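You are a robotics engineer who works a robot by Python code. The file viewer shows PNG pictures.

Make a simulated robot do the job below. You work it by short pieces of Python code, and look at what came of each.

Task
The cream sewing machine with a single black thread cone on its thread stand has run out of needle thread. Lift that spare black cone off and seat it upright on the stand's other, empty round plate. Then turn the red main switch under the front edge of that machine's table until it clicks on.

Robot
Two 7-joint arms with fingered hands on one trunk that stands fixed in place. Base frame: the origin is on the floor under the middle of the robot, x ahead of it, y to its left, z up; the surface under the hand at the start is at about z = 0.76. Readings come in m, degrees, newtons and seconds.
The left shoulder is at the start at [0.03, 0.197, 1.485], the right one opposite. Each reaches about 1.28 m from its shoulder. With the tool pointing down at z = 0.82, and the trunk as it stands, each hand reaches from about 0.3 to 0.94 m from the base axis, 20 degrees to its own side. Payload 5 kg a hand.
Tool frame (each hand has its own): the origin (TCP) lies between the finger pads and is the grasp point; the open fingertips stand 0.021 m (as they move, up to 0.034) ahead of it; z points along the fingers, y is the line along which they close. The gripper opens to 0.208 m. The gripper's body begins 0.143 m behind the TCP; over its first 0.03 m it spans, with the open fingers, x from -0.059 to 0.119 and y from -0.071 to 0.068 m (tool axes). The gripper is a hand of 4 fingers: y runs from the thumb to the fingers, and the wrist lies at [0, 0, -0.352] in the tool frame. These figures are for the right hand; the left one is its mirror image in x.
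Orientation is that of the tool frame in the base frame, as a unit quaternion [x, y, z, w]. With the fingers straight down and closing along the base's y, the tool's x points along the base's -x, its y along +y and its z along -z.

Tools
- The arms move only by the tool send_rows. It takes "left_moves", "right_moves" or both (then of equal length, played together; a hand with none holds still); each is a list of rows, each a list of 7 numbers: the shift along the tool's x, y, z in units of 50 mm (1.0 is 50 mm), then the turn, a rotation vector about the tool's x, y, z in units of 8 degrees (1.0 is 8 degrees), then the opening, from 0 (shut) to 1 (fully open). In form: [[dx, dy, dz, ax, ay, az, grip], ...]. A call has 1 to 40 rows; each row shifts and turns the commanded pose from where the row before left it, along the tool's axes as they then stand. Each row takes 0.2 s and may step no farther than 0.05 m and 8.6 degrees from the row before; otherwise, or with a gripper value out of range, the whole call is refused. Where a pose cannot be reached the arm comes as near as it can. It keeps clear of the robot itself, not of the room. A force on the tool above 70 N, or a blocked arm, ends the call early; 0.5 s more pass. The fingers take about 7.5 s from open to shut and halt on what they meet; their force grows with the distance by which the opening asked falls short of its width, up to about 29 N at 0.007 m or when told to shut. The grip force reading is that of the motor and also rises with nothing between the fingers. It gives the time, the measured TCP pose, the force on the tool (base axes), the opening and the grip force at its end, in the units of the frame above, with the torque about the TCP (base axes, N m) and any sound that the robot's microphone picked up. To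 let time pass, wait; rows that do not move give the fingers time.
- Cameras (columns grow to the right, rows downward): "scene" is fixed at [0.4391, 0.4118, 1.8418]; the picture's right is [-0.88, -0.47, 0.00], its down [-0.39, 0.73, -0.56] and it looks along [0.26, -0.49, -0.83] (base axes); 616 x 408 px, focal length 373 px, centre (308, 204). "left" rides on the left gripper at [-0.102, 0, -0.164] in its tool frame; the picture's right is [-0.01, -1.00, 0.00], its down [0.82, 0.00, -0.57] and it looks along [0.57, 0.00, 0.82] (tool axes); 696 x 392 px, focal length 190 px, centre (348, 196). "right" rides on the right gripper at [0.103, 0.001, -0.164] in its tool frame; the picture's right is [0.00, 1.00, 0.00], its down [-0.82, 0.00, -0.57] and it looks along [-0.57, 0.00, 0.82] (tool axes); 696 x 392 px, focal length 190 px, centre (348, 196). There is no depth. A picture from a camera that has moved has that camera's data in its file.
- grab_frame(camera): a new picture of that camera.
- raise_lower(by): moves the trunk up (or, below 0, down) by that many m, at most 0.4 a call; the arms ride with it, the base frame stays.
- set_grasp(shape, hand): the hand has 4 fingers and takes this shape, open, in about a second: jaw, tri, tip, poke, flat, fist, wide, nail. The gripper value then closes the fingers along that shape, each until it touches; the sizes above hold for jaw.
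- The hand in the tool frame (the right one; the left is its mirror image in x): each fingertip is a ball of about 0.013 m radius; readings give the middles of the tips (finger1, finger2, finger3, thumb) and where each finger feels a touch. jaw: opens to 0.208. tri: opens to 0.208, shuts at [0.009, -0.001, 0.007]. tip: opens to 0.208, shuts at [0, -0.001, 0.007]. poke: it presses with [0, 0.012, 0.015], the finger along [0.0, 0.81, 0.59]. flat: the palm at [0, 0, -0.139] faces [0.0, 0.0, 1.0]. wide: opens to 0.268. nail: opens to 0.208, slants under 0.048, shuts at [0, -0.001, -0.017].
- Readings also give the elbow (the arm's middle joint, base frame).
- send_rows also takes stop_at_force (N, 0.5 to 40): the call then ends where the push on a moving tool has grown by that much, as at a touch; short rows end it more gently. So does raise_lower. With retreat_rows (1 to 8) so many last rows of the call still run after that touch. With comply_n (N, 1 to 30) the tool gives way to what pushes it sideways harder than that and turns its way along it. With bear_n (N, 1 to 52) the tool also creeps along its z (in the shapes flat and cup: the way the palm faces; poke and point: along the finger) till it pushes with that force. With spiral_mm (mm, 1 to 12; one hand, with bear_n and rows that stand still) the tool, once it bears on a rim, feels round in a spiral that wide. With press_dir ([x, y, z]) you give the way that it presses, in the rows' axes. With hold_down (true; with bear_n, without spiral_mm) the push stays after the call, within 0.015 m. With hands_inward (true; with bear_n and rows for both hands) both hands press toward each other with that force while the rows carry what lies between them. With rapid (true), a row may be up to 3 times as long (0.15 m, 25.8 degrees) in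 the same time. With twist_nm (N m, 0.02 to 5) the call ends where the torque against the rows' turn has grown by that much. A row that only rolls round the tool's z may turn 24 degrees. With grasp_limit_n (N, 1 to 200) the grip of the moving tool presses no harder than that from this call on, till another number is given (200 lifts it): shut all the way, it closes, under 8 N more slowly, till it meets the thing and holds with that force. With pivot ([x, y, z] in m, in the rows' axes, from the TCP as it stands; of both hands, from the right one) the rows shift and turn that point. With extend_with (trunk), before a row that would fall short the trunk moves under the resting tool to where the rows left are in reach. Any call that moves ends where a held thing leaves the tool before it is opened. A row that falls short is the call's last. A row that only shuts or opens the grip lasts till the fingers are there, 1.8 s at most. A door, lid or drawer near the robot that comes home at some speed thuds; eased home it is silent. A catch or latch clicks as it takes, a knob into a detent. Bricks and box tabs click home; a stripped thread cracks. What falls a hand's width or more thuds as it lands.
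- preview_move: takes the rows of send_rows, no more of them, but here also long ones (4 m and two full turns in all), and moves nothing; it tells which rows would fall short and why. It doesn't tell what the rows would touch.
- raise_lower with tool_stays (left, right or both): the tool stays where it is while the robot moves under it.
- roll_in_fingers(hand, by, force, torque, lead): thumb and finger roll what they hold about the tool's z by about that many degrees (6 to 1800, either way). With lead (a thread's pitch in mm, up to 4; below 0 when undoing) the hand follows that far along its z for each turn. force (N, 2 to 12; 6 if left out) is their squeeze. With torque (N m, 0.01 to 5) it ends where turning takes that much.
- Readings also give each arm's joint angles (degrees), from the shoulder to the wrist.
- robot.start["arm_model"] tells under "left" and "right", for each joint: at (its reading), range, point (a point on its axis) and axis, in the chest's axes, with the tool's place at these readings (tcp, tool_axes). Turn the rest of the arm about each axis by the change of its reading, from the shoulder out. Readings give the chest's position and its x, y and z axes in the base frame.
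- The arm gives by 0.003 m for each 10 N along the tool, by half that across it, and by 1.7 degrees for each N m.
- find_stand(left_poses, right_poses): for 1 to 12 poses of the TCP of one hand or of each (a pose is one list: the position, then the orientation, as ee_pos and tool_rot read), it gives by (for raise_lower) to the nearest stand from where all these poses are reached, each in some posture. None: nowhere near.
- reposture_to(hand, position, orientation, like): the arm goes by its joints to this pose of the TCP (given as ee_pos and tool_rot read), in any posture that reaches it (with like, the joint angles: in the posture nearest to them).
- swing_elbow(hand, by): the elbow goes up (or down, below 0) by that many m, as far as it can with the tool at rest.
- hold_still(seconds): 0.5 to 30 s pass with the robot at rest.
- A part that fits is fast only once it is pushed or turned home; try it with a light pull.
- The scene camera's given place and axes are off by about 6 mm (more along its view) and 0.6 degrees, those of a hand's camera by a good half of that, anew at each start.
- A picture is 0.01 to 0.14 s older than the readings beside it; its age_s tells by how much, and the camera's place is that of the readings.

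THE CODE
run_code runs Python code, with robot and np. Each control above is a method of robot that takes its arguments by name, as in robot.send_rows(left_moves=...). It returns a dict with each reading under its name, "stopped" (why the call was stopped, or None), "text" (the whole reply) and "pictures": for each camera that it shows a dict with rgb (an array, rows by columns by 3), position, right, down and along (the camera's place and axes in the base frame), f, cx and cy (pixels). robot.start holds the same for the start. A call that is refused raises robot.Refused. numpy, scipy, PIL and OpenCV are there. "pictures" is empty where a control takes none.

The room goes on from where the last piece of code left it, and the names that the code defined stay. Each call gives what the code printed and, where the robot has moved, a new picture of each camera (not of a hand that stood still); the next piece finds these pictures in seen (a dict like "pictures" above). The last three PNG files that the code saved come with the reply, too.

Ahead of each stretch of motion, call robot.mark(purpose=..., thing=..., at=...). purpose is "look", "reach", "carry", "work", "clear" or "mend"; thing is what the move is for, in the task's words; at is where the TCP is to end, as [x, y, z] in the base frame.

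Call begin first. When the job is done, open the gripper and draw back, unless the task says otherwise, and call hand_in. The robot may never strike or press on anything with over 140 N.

Request:
begin()

```text
The code runs in /workdir/runs/start0.
time_s: 0.0
left_ee_pos: [0.7306, 0.1788, 1.2888]
left_tool_rot: [-0.001, 1.0, 0.001, -0.001]
left_contact_force: [1.1, 0.9, -0.1]
left_wrist_torque: [-0.01, 0.01, 0.01]
left_grip_width: 0.2079
left_grasp_force: 0.1
left_shape: jaw
left_fingertips: [[-0.0373, 0.1166, 0.0077], [-0.0001, 0.1169, 0.0084], [0.0371, 0.1163, 0.008], [-0.0003, -0.1204, 0.0058]]
left_joint angles: [-14.4, 36.1, -12.4, 89.7, -15.2, 57.1, 102.8]
left_elbow: [0.3411, 0.2555, 1.848]
right_ee_pos: [0.6513, -0.487, 1.3188]
right_tool_rot: [0.001, 1.0, 0.001, -0.001]
right_contact_force: [0.2, 0.5, -0.2]
right_wrist_torque: [-0.01, 0.05, 0.01]
right_grip_width: 0.2079
right_grasp_force: 0.0
right_shape: jaw
right_fingertips: [[0.0372, 0.1164, 0.0091], [0.0001, 0.1165, 0.0095], [-0.0364, 0.1159, 0.0095], [0.0005, -0.1192, 0.0055]]
right_joint angles: [18.2, 23.4, -0.5, 91.2, -21.6, 60.4, -98.8]
right_elbow: [0.2484, -0.4082, 1.8567]
trunk travel left (down, up): [-0.338, 0.152]
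chest position: [0.0076, -0.0023, 1.4837]
chest axes: [[1.0, 0.0002, -0.0041], [-0.0002, 1.0, 0.001], [0.0041, -0.001, 1.0]]
at 0 s; pictures: scene, right, left
```

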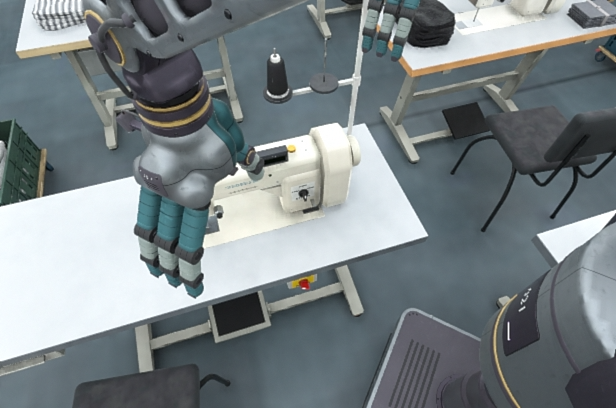

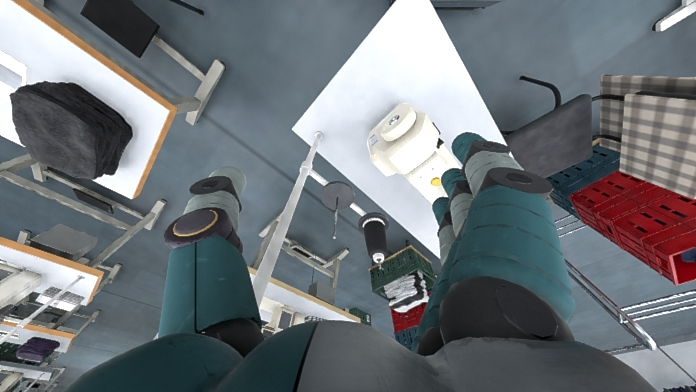

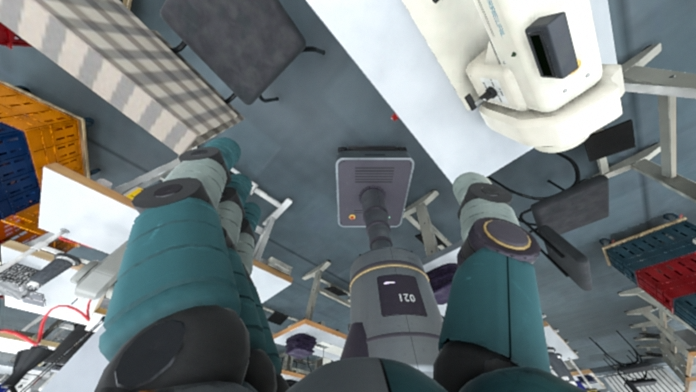

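```python
from PIL import Image
import cv2, json
S=robot.start
print(S.keys())
for k,v in S['pictures'].items():
    print(k,{a:(np.round(b,4).tolist() if a!='rgb' else b.shape) for a,b in v.items()})
print(json.dumps(S['arm_model'],default=lambda o:np.array(o).tolist()))
def crop(p,box,s,name):
    im=Image.fromarray(p['rgb'].astype(np.uint8)).crop(box)
    im=im.resize((int(im.width*s),int(im.height*s)),Image.BICUBIC); im.save(name)
P0=S['pictures']
crop(P0['scene'],(230,0,430,160),6,'a.png')
crop(P0['right'],(250,100,470,300),5,'b.png')
crop(P0['scene'],(240,220,400,340),7,'c.png')
```

```text
dict_keys(['stopped', 'text', 'time_s', 'left_ee_pos', 'left_tool_rot', 'left_contact_force', 'left_wrist_torque', 'left_grip_width', 'left_grasp_force', 'left_shape', 'left_fingertips', 'left_joint angles', 'left_elbow', 'right_ee_pos', 'right_tool_rot', 'right_contact_force', 'right_wrist_torque', 'right_grip_width', 'right_grasp_force', 'right_shape', 'right_fingertips', 'right_joint angles', 'right_elbow', 'trunk travel left (down, up)', 'chest position', 'chest axes', 'pictures', 'arm_model'])
scene {'position': [0.4391, 0.4118, 1.8418], 'right': [-0.882, -0.4712, 0.0], 'down': [-0.3912, 0.7322, -0.5575], 'along': [0.2627, -0.4917, -0.8302], 'f': 373.2, 'cx': 308.0, 'cy': 204.0, 'age_s': 0.098, 'rgb': (408, 616, 3)}
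right {'position': [0.5495, -0.4883, 1.4831], 'right': [0.0034, 1.0, 0.0004], 'down': [0.821, -0.003, 0.5708], 'along': [0.5708, -0.0016, -0.821], 'f': 189.8, 'cx': 348.0, 'cy': 196.0, 'age_s': 0.045, 'rgb': (392, 696, 3)}
left {'position': [0.8363, 0.1792, 1.4532], 'right': [0.0042, -1.0, -0.0009], 'down': [-0.8197, -0.0039, 0.5727], 'along': [-0.5728, -0.0016, -0.8197], 'f': 189.8, 'cx': 348.0, 'cy': 196.0, 'age_s': 0.028, 'rgb': (392, 696, 3)}
{"left": {"at": [-14.4, 36.07, -12.41, 89.71, -15.21, 57.13, 102.75], "range": [[-129.0, 129.0], [-84.0, 118.0], [-147.0, 147.0], [2.0, 147.0], [-164.0, 164.0], [-115.0, 115.0], [-172.0, 172.0]], "point": [[0.0246, 0.1371, -0.1655], [0.0239, 0.1983, 0.0016], [0.1053, 0.2185, 0.1181], [0.3305, 0.2575, 0.3666], [0.4711, 0.2373, 0.3259], [0.7182, 0.1815, 0.1647], [0.7187, 0.1814, 0.0947]], "axis": [[-0.0038, 0.3438, 0.939], [0.25, 0.9095, -0.332], [-0.567, -0.1404, -0.8117], [0.0755, 0.9724, -0.2209], [-0.8231, 0.1858, 0.5367], [0.2205, 0.9754, 0.0004], [-0.0071, 0.0012, 1.0]], "slides": [false, false, false, false, false, false, false], "tcp": [0.7207, 0.1811, -0.1874], "tool_axes": [[-1.0, -0.0002, -0.0071], [-0.0002, 1.0, -0.0012], [0.0071, -0.0012, -1.0]]}, "right": {"at": [18.24, 23.36, -0.49, 91.19, -21.63, 60.44, -98.78], "range": [[-129.0, 129.0], [-84.0, 118.0], [-147.0, 147.0], [2.0, 147.0], [-164.0, 164.0], [-115.0, 115.0], [-172.0, 172.0]], "point": [[0.0246, -0.1346, -0.1653], [0.0239, -0.1954, 0.002], [0.0775, -0.2572, 0.12], [0.24, -0.4076, 0.3749], [0.3788, -0.445, 0.341], [0.638, -0.485, 0.1947], [0.6385, -0.4851, 0.1247]], "axis": [[0.0039, 0.342, -0.9397], [0.3117, 0.8925, 0.3261], [0.3733, -0.4306, 0.8217], [0.3192, 0.8913, 0.3221], [0.8631, -0.1331, -0.4871], [0.1525, 0.9883, 0.0001], [0.0071, -0.001, -1.0]], "slides":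 [false, false, false, false, false, false, false], "tcp": [0.6405, -0.4854, -0.1574], "tool_axes": [[-1.0, -0.0002, -0.0071], [-0.0002, 1.0, -0.001], [0.0071, -0.001, -1.0]]}}
at 0 s; pictures: a.png, b.png, c.png
```

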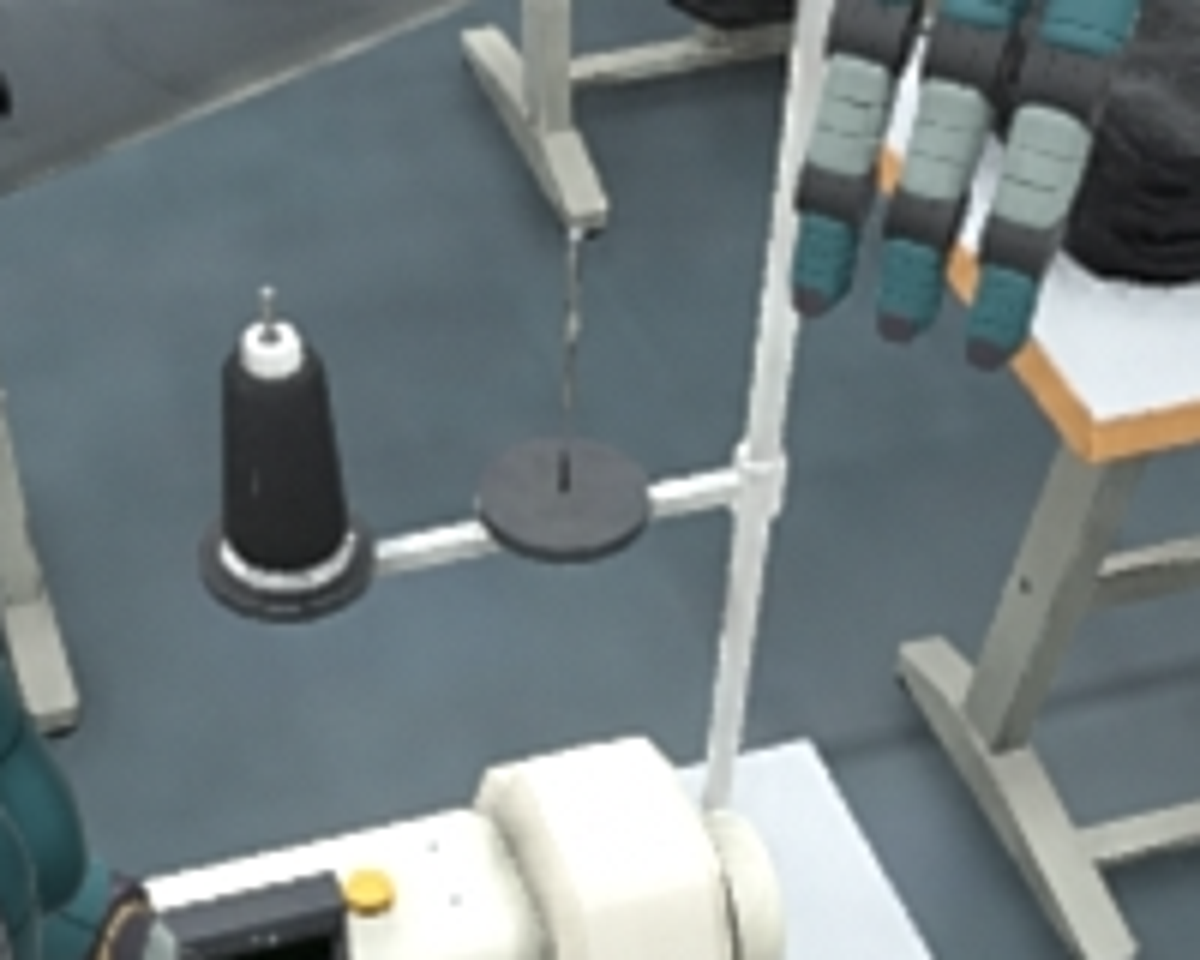

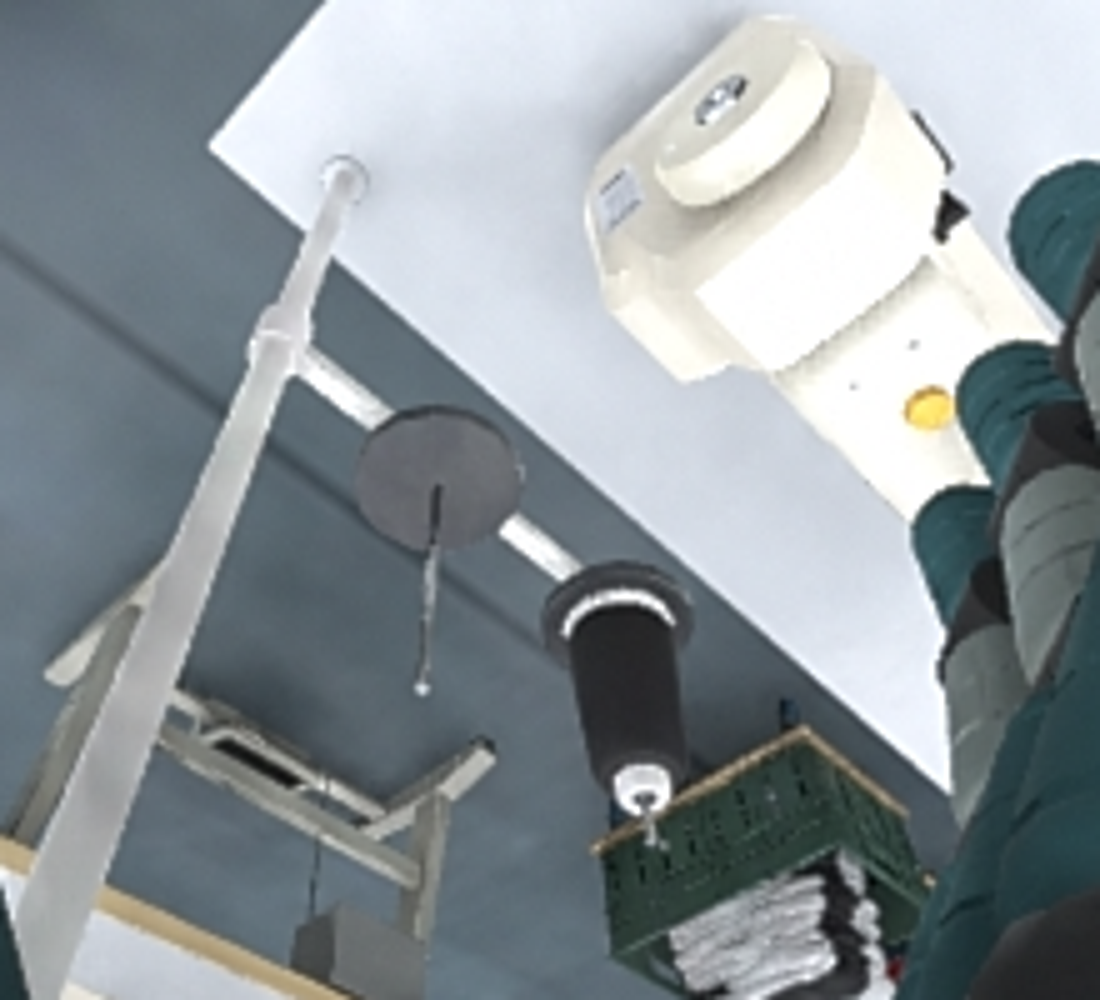

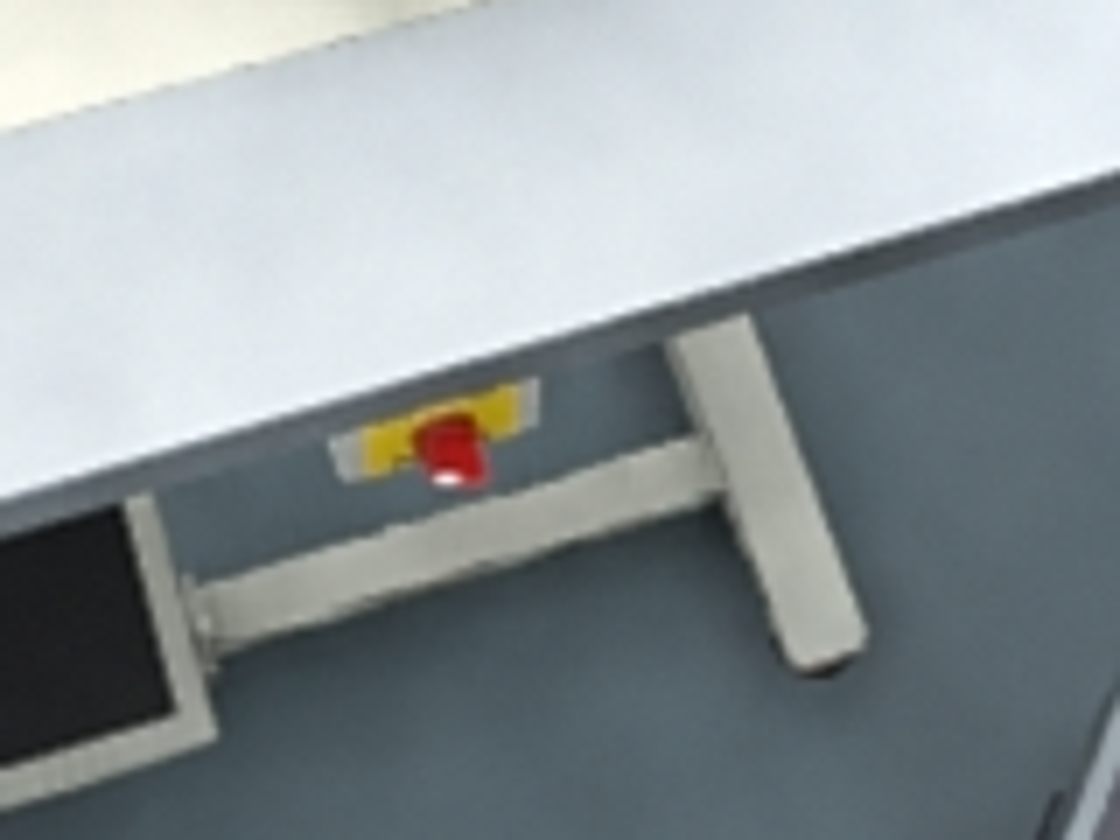

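```python
def ray(p,u,v):
    d=np.array(p['along'])+np.array(p['right'])*(u-p['cx'])/p['f']+np.array(p['down'])*(v-p['cy'])/p['f']
    return np.array(p['position']),d/np.linalg.norm(d)
def tri(*rs):
    A=np.zeros((3,3));b=np.zeros(3)
    for o,d in rs:
        M=np.eye(3)-np.outer(d,d);A+=M;b+=M@o
    x=np.linalg.solve(A,b)
    return x,[float(np.round(np.linalg.norm(np.cross(x-o,d)),4)) for o,d in rs]
def proj(p,x):
    q=np.array(x)-np.array(p['position']);z=q@np.array(p['along'])
    return np.array([p['cx']+p['f']*(q@np.array(p['right']))/z,p['cy']+p['f']*(q@np.array(p['down']))/z])
def onz(r,z):
    o,d=r;return o+d*(z-o[2])/d[2]
np.set_printoptions(precision=4,suppress=True,linewidth=150)
sc,ri,le=P0['scene'],P0['right'],P0['left']
A=lambda x,y:ray(sc,230+x/6,y/6)
B=lambda x,y:ray(ri,250+x/5,100+y/5)
for n,a,b in [('pin1top',(267,293),(652,843)),('conetop',(270,335),(644,797)),('pin2top',(575,232),(423,688)),('pin2base',(564,490),(438,486)),('plate2',(563,495),(439,480)),('plate1',(287,560),(617,622)),('collar',(760,460),(279,345)),('tablecorner',(808,739),(209,148)),('yellow',(369,887),(930,409))]:
    print(n,*tri(A(*a),B(*b)))
for n,uv in [('fr corner',(428,236)),('front',(0,361)),('back corner',(364.7,123)),('back',(0,207))]:
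    print(n,onz(ray(sc,*uv),0.76))
print('switch',tri(ray(sc,240+455/7,220+465/7),ray(le,394,117)))
crop(le,(340,70,440,170),9,'a.png')
crop(ri,(150,150,450,392),4,'b.png')
crop(sc,(0,0,616,408),2,'c.png')
```

```text
pin1top [ 0.9856 -0.4065  1.1895] [0.0028, 0.0028]
conetop [ 0.9855 -0.4075  1.1639] [0.0047, 0.0047]
pin2top [ 0.8741 -0.5205  1.189 ] [0.0051, 0.0051]
pin2base [ 0.8723 -0.5202  1.0353] [0.006, 0.006]
plate2 [ 0.8718 -0.5198  1.0315] [0.0069, 0.0069]
plate1 [ 0.9857 -0.4068  1.0269] [0.0042, 0.0042]
collar [ 0.7868 -0.6021  1.0295] [0.0084, 0.0084]
tablecorner [ 0.7617 -0.7034  0.7441] [0.0074, 0.0074]
yellow [ 0.8356 -0.2339  1.0096] [0.0051, 0.0051]
fr corner [ 0.372  -0.3034  0.76  ]
front [1.2784 0.6203 0.76  ]
back corner [ 0.7649 -0.6898  0.76  ]
back [1.7189 0.2862 0.76  ]
switch (array([0.6652, 0.0027, 0.661 ]), [0.005, 0.005])
at 0 s; pictures: a.png, b.png, c.png
```

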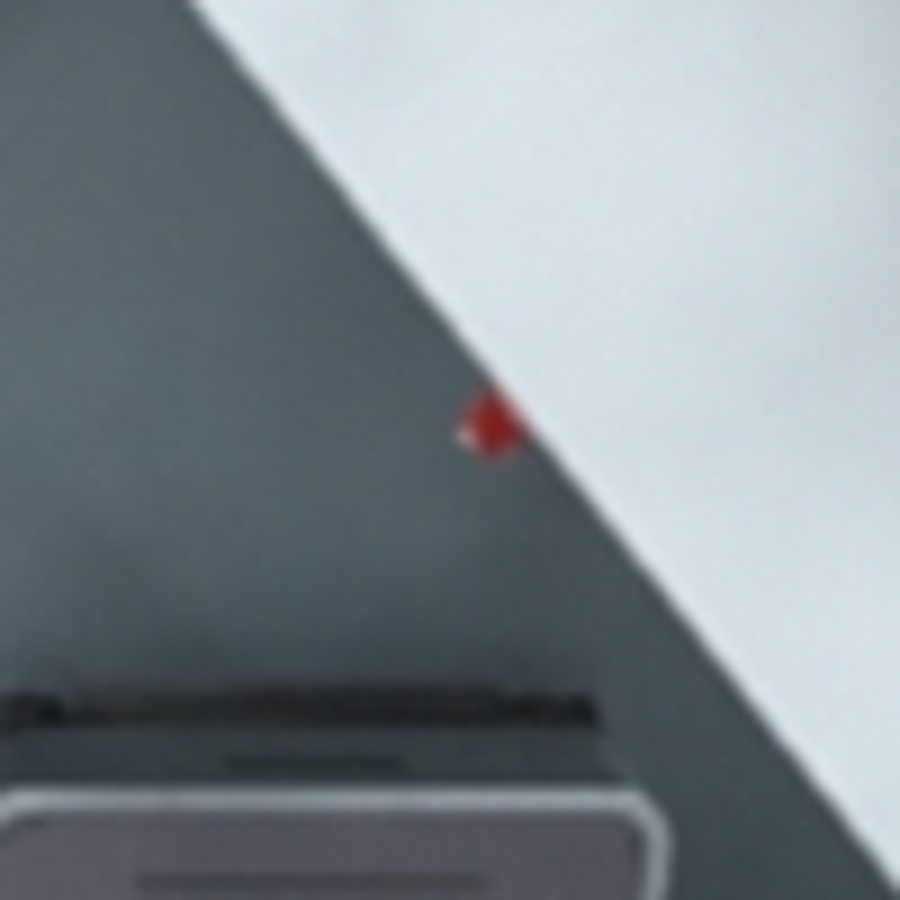

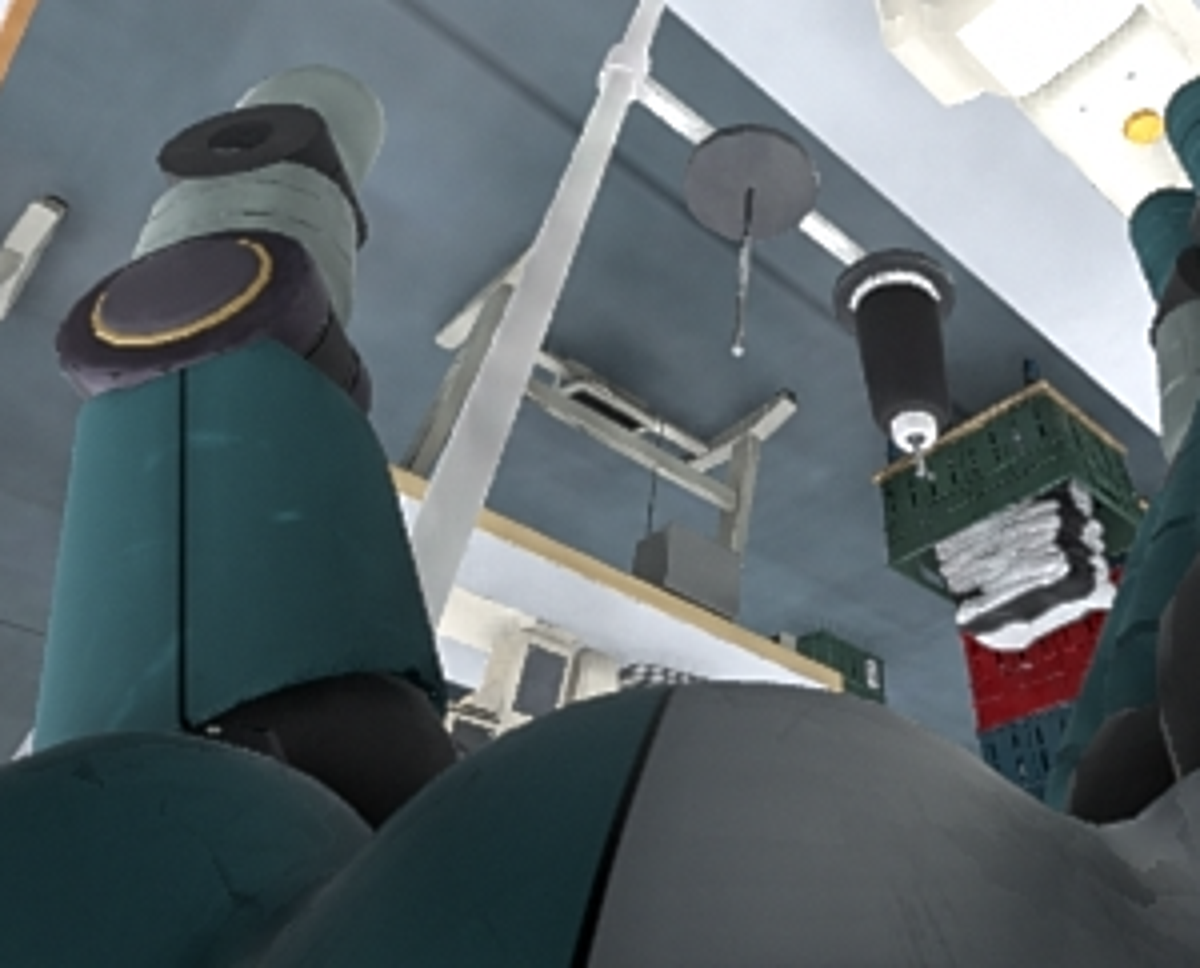

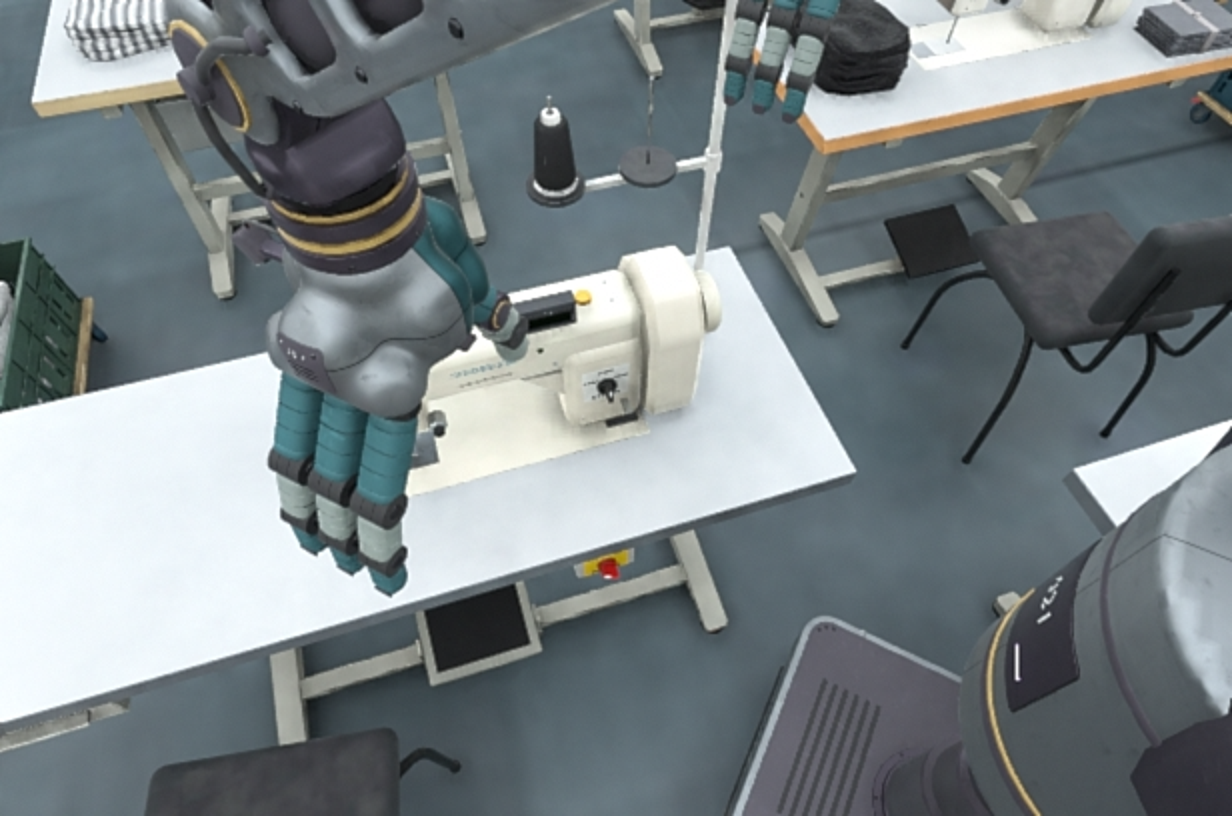

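```python
from scipy.spatial.transform import Rotation as R, Slerp
crop(ri,(0,0,696,392),2.2,'a.png')
crop(le,(0,0,696,392),2.2,'b.png')
# average a few frames for less grain
def avg(cam,n=8):
    fr=[robot.grab_frame(camera=cam) for _ in range(n)]
    ps=[f['pictures'][cam] if 'pictures' in f else f for f in fr]
    p=dict(ps[-1]);p['rgb']=np.mean([q['rgb'].astype(float) for q in ps],axis=0)
    return p
sc0=avg('scene');ri0=avg('right');le0=avg('left')
crop(sc0,(255,35,345,110),13,'c.png')
for z in [1.3,1.35,1.4,1.45,1.5,1.55]:
    print(z,proj(ri,[0.787,-0.602,z]),proj(sc,[0.787,-0.602,z]),proj(ri,[0.9856,-0.4065,z]),proj(sc,[0.9856,-0.4065,z]),proj(ri,[0.873,-0.52,z]))
```

```text
1.3 [273.0507 256.253 ] [369.3294  -2.8842] [387.57   316.4459] [271.8578  12.515 ] [330.623  287.3085]
1.35 [260.5095 288.4554] [371.8798 -21.9097] [392.1169 345.3822] [270.2856  -6.717 ] [328.2095 318.4844]
1.4 [242.9204 333.6193] [374.6516 -42.5862] [397.8415 381.8121] [268.5703 -27.6984] [325.0125 359.78  ]
1.45 [216.4677 401.5424] [377.6748 -65.1385] [405.2691 429.0799] [266.6916 -50.6791] [320.5768 417.077 ]
1.5 [172.195  515.2224] [380.9853 -89.8339] [415.2924 492.8667] [264.6249 -75.9594] [314.0093 501.9107]
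1.55 [ 82.9495 744.3799] [ 384.6261 -116.9931] [429.5605 583.6661] [ 262.3405 -103.9025] [303.2871 640.4111]
at 0 s; pictures: a.png, b.png, c.png
```

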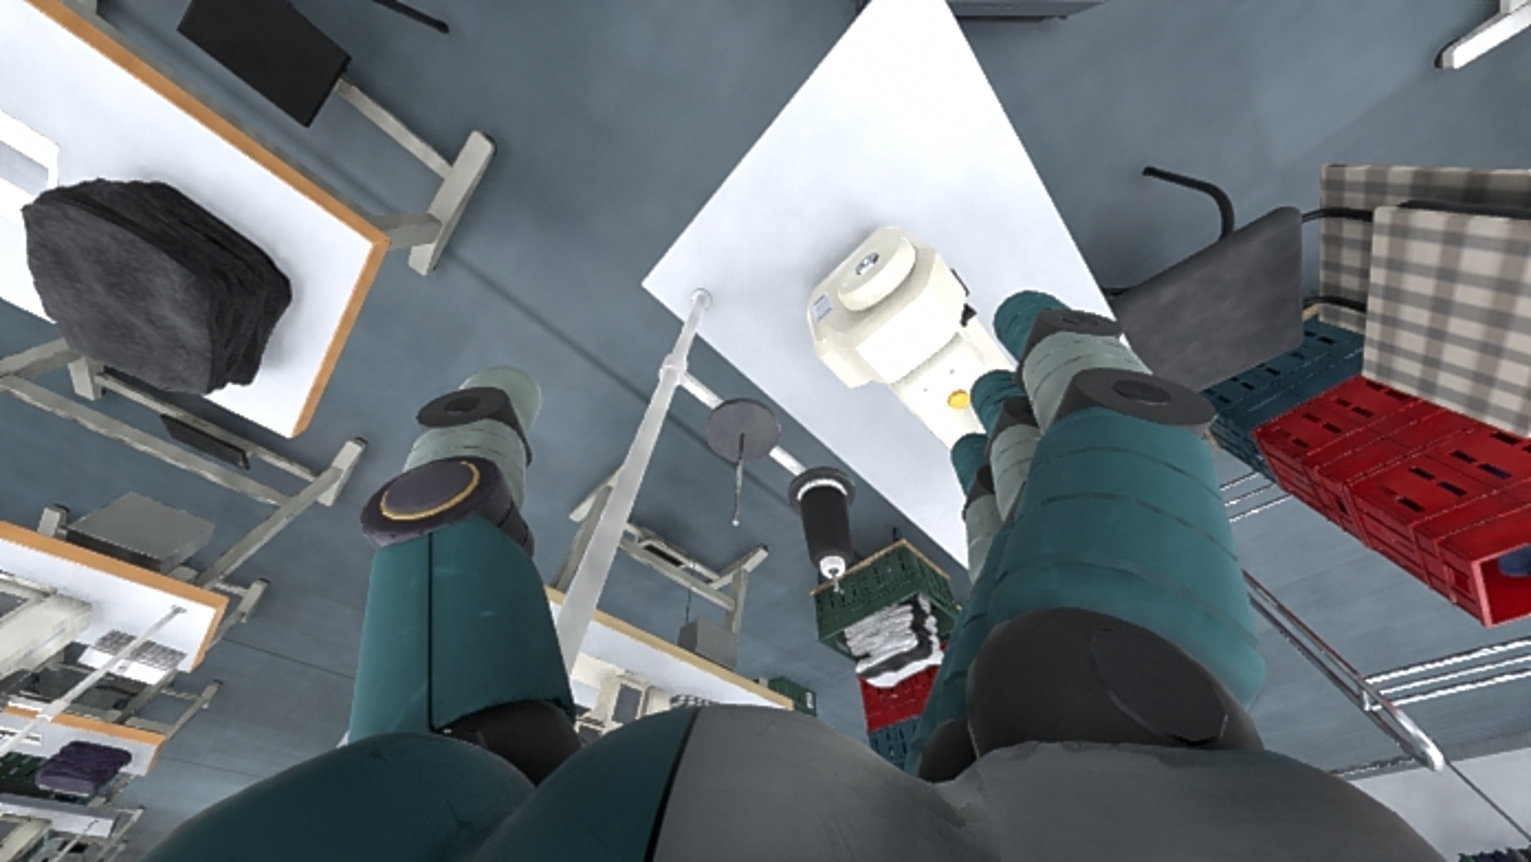

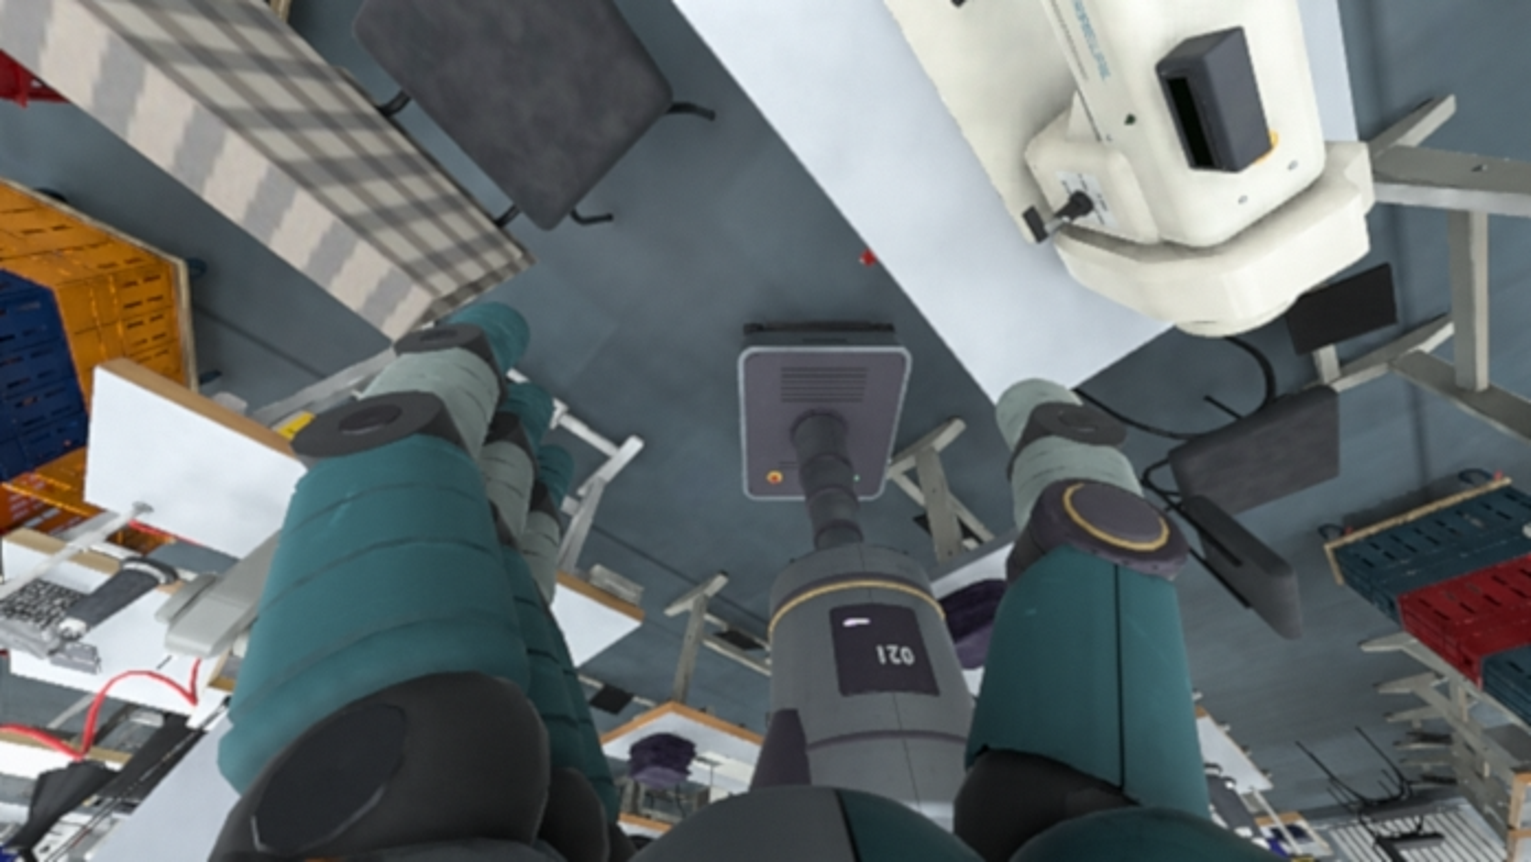

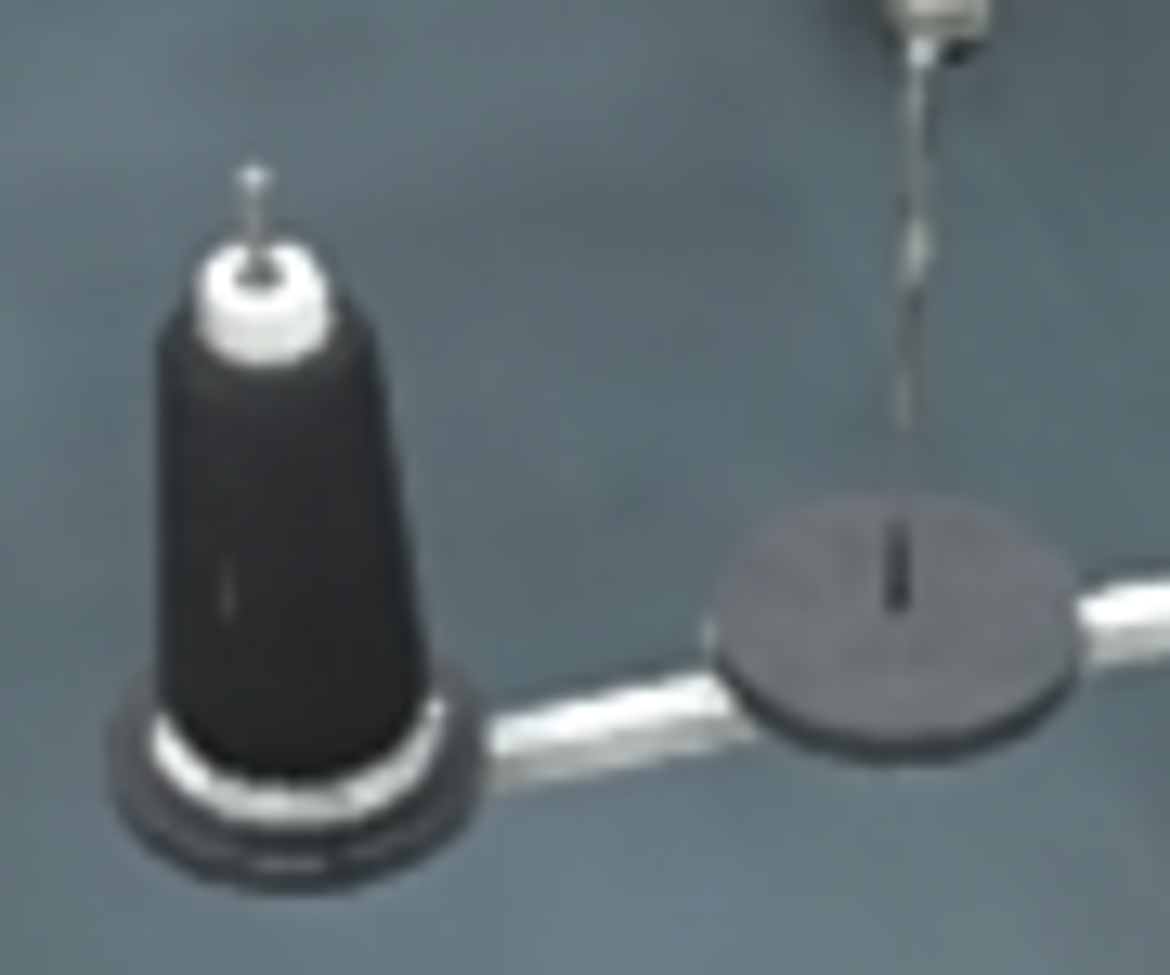

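```python
L2=lambda x,y:ray(le,x/2.2,y/2.2)
print('cover top corners')
print(tri(A(645,738),B(697,288)))
print(tri(A(524,760),B(768,370)))
print('panel',tri(A(333,873),L2(1270,140)),tri(A(340,905),L2(1232,170)))
AM=S['arm_model']
CH={'p':np.array(S['chest position']),'R':np.array(S['chest axes']).T}
def fk(hand,q,full=False):
    m=AM[hand];Rm=np.eye(3);t=np.zeros(3);pts=[];axs=[]
    for i in range(7):
        p=np.array(m['point'][i]);a=np.array(m['axis'][i]);a=a/np.linalg.norm(a)
        pts.append(CH['p']+CH['R']@(Rm@p+t));axs.append(CH['R']@Rm@a)
        Ri=R.from_rotvec(a*np.radians(q[i]-m['at'][i])).as_matrix()
        t=Rm@(p-Ri@p)+t;Rm=Rm@Ri
    P=CH['p']+CH['R']@(Rm@np.array(m['tcp'])+t);Rt=CH['R']@Rm@np.array(m['tool_axes']).T
    return (P,Rt,pts,axs) if full else (P,Rt)
print(fk('right',S['right_joint angles'],True)[:3])
def ik(hand,q,P,Rt,it=30):
    q=np.array(q,float);rg=np.array(AM[hand]['range'])
    for _ in range(it):
        p,r,pts,axs=fk(hand,q,True)
        e=np.r_[P-p,R.from_matrix(Rt@r.T).as_rotvec()]
        J=np.array([np.r_[np.cross(a,p-o),a] for o,a in zip(pts,axs)]).T
        q+=np.degrees(J.T@np.linalg.solve(J@J.T+1e-4*np.eye(6),e))*0.7
        q=np.clip(q,rg[:,0],rg[:,1])
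    return q,np.linalg.norm(e)
def frame(z,xh):
    z=np.array(z,float);z/=np.linalg.norm(z);x=np.array(xh,float);x-=z*(x@z);x/=np.linalg.norm(x)
    return np.c_[x,np.cross(z,x),z]
def rows_from(poses,P,Rm,grips):
    out=[]
    for (p,r),g in zip(poses,np.broadcast_to(grips,len(poses))):
        d=Rm.T@(p-P)/0.05;a=np.degrees(R.from_matrix(Rm.T@r).as_rotvec())/8
        out.append([*map(float,d),*map(float,a),float(g)]);P,Rm=p,r
    return out
def pose(st,h): return np.array(st[h+'_ee_pos']),R.from_quat(st[h+'_tool_rot']).as_matrix()
Pr,Rr=pose(S,'right')
yaw=np.radians(-44.5);f=np.array([np.cos(yaw),np.sin(yaw),0]);up=np.array([0,0,1.]);lf=np.cross(up,f)
for tilt in [0,10,15]:
    Rg=frame(f*np.cos(np.radians(tilt))-up*np.sin(np.radians(tilt)),up)
    rv=R.from_matrix(Rg@Rr.T).as_rotvec();print(tilt,np.degrees(np.linalg.norm(rv)),rv/np.linalg.norm(rv))
    for sgn in [0,1]:
        rv2=rv if sgn==0 else rv*(1-2*np.pi/np.linalg.norm(rv))
        q=np.array(S['right_joint angles'])
        Pg=np.array([0.9856,-0.4065,1.11])-0.12*Rg[:,2]
        for s in np.linspace(0,1,21):
            q,e=ik('right',q,Pr+(Pg-Pr)*s,R.from_rotvec(rv2*s).as_matrix()@Rr)
        print(sgn,q.round(0),e,fk('right',q,True)[2][3])
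```

```text
cover top corners
(array([ 0.7547, -0.3811,  1.0221]), [0.0052, 0.0052])
(array([ 0.8023, -0.3366,  1.0229]), [0.0049, 0.0049])
panel (array([ 0.8362, -0.1979,  1.0655]), [0.0047, 0.0047]) (array([ 0.8178, -0.1736,  1.0753]), [0.0037, 0.0037])
(array([ 0.6479, -0.4868,  1.3228]), array([[-1.    , -0.0013,  0.0031],
       [-0.0013,  1.    ,  0.0006],
       [-0.0031,  0.0006, -1.    ]]), [array([ 0.0315, -0.1367,  1.3182]), array([ 0.0315, -0.1977,  1.4854]), array([ 0.0857, -0.2596,  1.6031]), array([ 0.2495, -0.4101,  1.8571]), array([ 0.3882, -0.4473,  1.8225]), array([ 0.6468, -0.4869,  1.6749]), array([ 0.647 , -0.4869,  1.6049])])
0 149.06360806639518 [-0.6784  0.2775  0.6803]
0 [ -22.   88.  -31.   86. -115.   73.  -97.] 5.847445068632848e-16 [ 0.4838 -0.0397  1.5203]
1 [  41.  104.   56.   86.  158.  102. -162.] 4.90670161631001e-16 [ 0.3996 -0.4101  1.2613]
10 146.40372287066498 [-0.6208  0.2538  0.7418]
0 [ -21.   77.  -26.   93. -118.   67. -102.] 2.5620932800472134e-16 [ 0.4821 -0.0779  1.601 ]
1 [  44.  104.   65.   93.  164.  101. -171.] 6.654066453801408e-05 [ 0.3887 -0.4292  1.2625]
15 145.16472922541982 [-0.5898  0.2411  0.7707]
0 [ -20.   72.  -24.   95. -118.   63. -106.] 3.7367691713171373e-16 [ 0.4777 -0.1033  1.6363]
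1 [  45.  104.   70.   95.  164.  100. -172.] 0.10487955141180323 [ 0.3847 -0.4344  1.2616]
at 0 s; pictures: none, as the robot has not moved
```

```python
tilt=15
Rg=frame(f*np.cos(np.radians(tilt))-up*np.sin(np.radians(tilt)),up)
cone=np.array([0.9856,-0.4065,1.10]);pole=np.array([0.787,-0.602])
Ppre=cone-0.11*Rg[:,2]+np.array([0,0,0.005])
rv=R.from_matrix(Rg@Rr.T).as_rotvec()
def bez(ps,s):
    ps=[np.array(p,float) for p in ps]
    while len(ps)>1: ps=[a+(b-a)*s for a,b in zip(ps[:-1],ps[1:])]
    return ps[0]
def ease(n,a=0.2):
    t=(np.arange(n)+.5)/n;w=np.minimum(1,np.minimum(t,1-t)/a);return np.cumsum(w)/w.sum()
hp=np.array([[0.05,0.13,0.02],[-0.05,0.13,0.02],[0,-0.135,0.02],[0.125,0,-0.164],[-0.063,0,-0.15],[0,0,-0.352]])
N=26;path=[]
q=np.array(S['right_joint angles'])
for s in ease(N):
    p=bez([Pr,Pr+[0.05,0.10,-0.02],Ppre-0.09*Rg[:,2]+[0,0,0.05],Ppre],s);r=R.from_rotvec(rv*s).as_matrix()@Rr
    path.append((p,r));w=p+hp@r.T
    q,e=ik('right',q,p,r)
    cam=dict(position=p+r@[0.103,0.001,-0.164],right=r@[0,1,0],down=r@[-.82,0,-.57],along=r@[-.57,0,.82],f=190,cx=348,cy=196)
    print(round(s,2),p.round(3),'pole',np.linalg.norm(w[:,:2]-pole,axis=1).min().round(3),'zmin',w[:,2].min().round(3),'wr',w[-1].round(2),proj(cam,[0.787,-0.602,1.45]).round(),proj(cam,[0.95,-0.44,1.45]).round(),q.round())
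rows=rows_from(path,Pr,Rr,np.linspace(1,0.58,N))
print(robot.preview_move(right_moves=rows)['text'])
```

```text
0.0 [ 0.652 -0.486  1.319] pole 0.135 zmin 1.298 wr [ 0.65 -0.48  1.67] [208. 403.] [379. 429.] [ 18.  24.  -1.  90. -22.  61. -99.]
0.02 [ 0.654 -0.481  1.318] pole 0.129 zmin 1.294 wr [ 0.66 -0.47  1.67] [193. 400.] [369. 434.] [ 17.  25.  -1.  91. -24.  61. -98.]
0.04 [ 0.658 -0.474  1.316] pole 0.119 zmin 1.287 wr [ 0.67 -0.45  1.67] [166. 393.] [350. 441.] [ 15.  25.  -1.  91. -26.  61. -98.]
0.07 [ 0.664 -0.465  1.313] pole 0.104 zmin 1.277 wr [ 0.68 -0.43  1.66] [127. 381.] [321. 449.] [ 13.  26.  -1.  91. -30.  62. -97.]
0.12 [ 0.672 -0.452  1.309] pole 0.087 zmin 1.264 wr [ 0.69 -0.39  1.66] [ 74. 356.] [281. 456.] [ 10.  28.  -1.  91. -34.  63. -97.]
0.16 [ 0.683 -0.437  1.304] pole 0.071 zmin 1.249 wr [ 0.7  -0.35  1.64] [ 11. 313.] [231. 458.] [  6.  30.  -2.  91. -39.  64. -96.]
0.21 [ 0.694 -0.423  1.297] pole 0.067 zmin 1.233 wr [ 0.72 -0.31  1.63] [-53. 254.] [175. 452.] [  3.  33.  -2.  91. -43.  65. -96.]
0.26 [ 0.707 -0.409  1.29 ] pole 0.077 zmin 1.218 wr [ 0.73 -0.27  1.61] [-114.  175.] [116. 435.] [  0.  35.  -2.  90. -47.  66. -96.]
0.31 [ 0.72  -0.396  1.283] pole 0.099 zmin 1.203 wr [ 0.73 -0.23  1.59] [-167.   75.] [ 53. 407.] [ -2.  38.  -3.  90. -52.  67. -97.]
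0.36 [ 0.733 -0.383  1.274] pole 0.126 zmin 1.188 wr [ 0.74 -0.2   1.57] [-206.  -46.] [-11. 365.] [ -5.  41.  -3.  90. -56.  68. -97.]
0.4 [ 0.747 -0.371  1.265] pole 0.156 zmin 1.174 wr [ 0.74 -0.16  1.55] [-226. -186.] [-74. 306.] [ -7.  44.  -4.  89. -60.  69. -98.]
0.45 [ 0.762 -0.359  1.256] pole 0.187 zmin 1.161 wr [ 0.75 -0.13  1.52] [-219. -341.] [-133.  229.] [ -9.  47.  -5.  89. -64.  69. -99.]
0.5 [ 0.776 -0.349  1.246] pole 0.219 zmin 1.148 wr [ 0.75 -0.11  1.5 ] [-181. -504.] [-183.  133.] [ -11.   50.   -6.   88.  -67.   70. -100.]
0.55 [ 0.791 -0.34   1.236] pole 0.249 zmin 1.137 wr [ 0.74 -0.08  1.47] [-110. -667.] [-221.   18.] [ -13.   52.   -7.   88.  -71.   70. -102.]
0.6 [ 0.805 -0.332  1.225] pole 0.265 zmin 1.126 wr [ 0.74 -0.06  1.44] [  -6. -822.] [-242. -115.] [ -14.   55.   -8.   88.  -75.   70. -103.]
0.64 [ 0.82  -0.325  1.215] pole 0.25 zmin 1.116 wr [ 0.74 -0.05  1.41] [ 129. -967.] [-242. -263.] [ -15.   58.   -9.   88.  -80.   69. -104.]
0.69 [ 0.834 -0.32   1.204] pole 0.235 zmin 1.108 wr [ 0.73 -0.04  1.39] [  293. -1098.] [-218. -426.] [ -16.   60.  -10.   88.  -84.   69. -105.]
0.74 [ 0.848 -0.317  1.193] pole 0.221 zmin 1.1 wr [ 0.72 -0.03  1.36] [  484. -1220.] [-169. -604.] [ -17.   63.  -12.   88.  -88.   68. -106.]
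0.79 [ 0.861 -0.315  1.182] pole 0.207 zmin 1.094 wr [ 0.71 -0.03  1.33] [  707. -1342.] [ -94. -799.] [ -18.   65.  -13.   89.  -93.   67. -107.]
0.84 [ 0.873 -0.315  1.171] pole 0.194 zmin 1.089 wr [ 0.7  -0.04  1.3 ] [  975. -1479.] [   10. -1023.] [ -18.   67.  -15.   90.  -98.   66. -107.]
0.88 [ 0.885 -0.318  1.159] pole 0.182 zmin 1.085 wr [ 0.69 -0.05  1.28] [ 1322. -1661.] [  150. -1299.] [ -19.   69.  -17.   91. -104.   65. -107.]
0.93 [ 0.895 -0.321  1.15 ] pole 0.174 zmin 1.083 wr [ 0.68 -0.06  1.26] [ 1745. -1905.] [  313. -1621.] [ -19.   70.  -19.   92. -109.   64. -107.]
0.96 [ 0.902 -0.325  1.143] pole 0.169 zmin 1.081 wr [ 0.68 -0.07  1.24] [ 2239. -2214.] [  485. -1976.] [ -19.   71.  -21.   92. -113.   63. -107.]
0.98 [ 0.906 -0.329  1.138] pole 0.166 zmin 1.08 wr [ 0.67 -0.08  1.23] [ 2771. -2567.] [  650. -2335.] [ -18.   72.  -22.   93. -116.   63. -106.]
1.0 [ 0.909 -0.331  1.134] pole 0.164 zmin 1.08 wr [ 0.67 -0.09  1.23] [ 3223. -2877.] [  778. -2620.] [ -18.   73.  -23.   93. -118.   63. -106.]
1.0 [ 0.91  -0.332  1.133] pole 0.164 zmin 1.08 wr [ 0.67 -0.09  1.22] [ 3408. -3006.] [  827. -2732.] [ -18.   73.  -23.   93. -119.   63. -106.]
every row is in reach
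right fingertips at the last pose, as now bent (base frame): [[0.84, -0.427, 1.169], [0.834, -0.42, 1.133], [0.827, -0.414, 1.097], [0.996, -0.25, 1.134]]
at 0 s; pictures: scene
```

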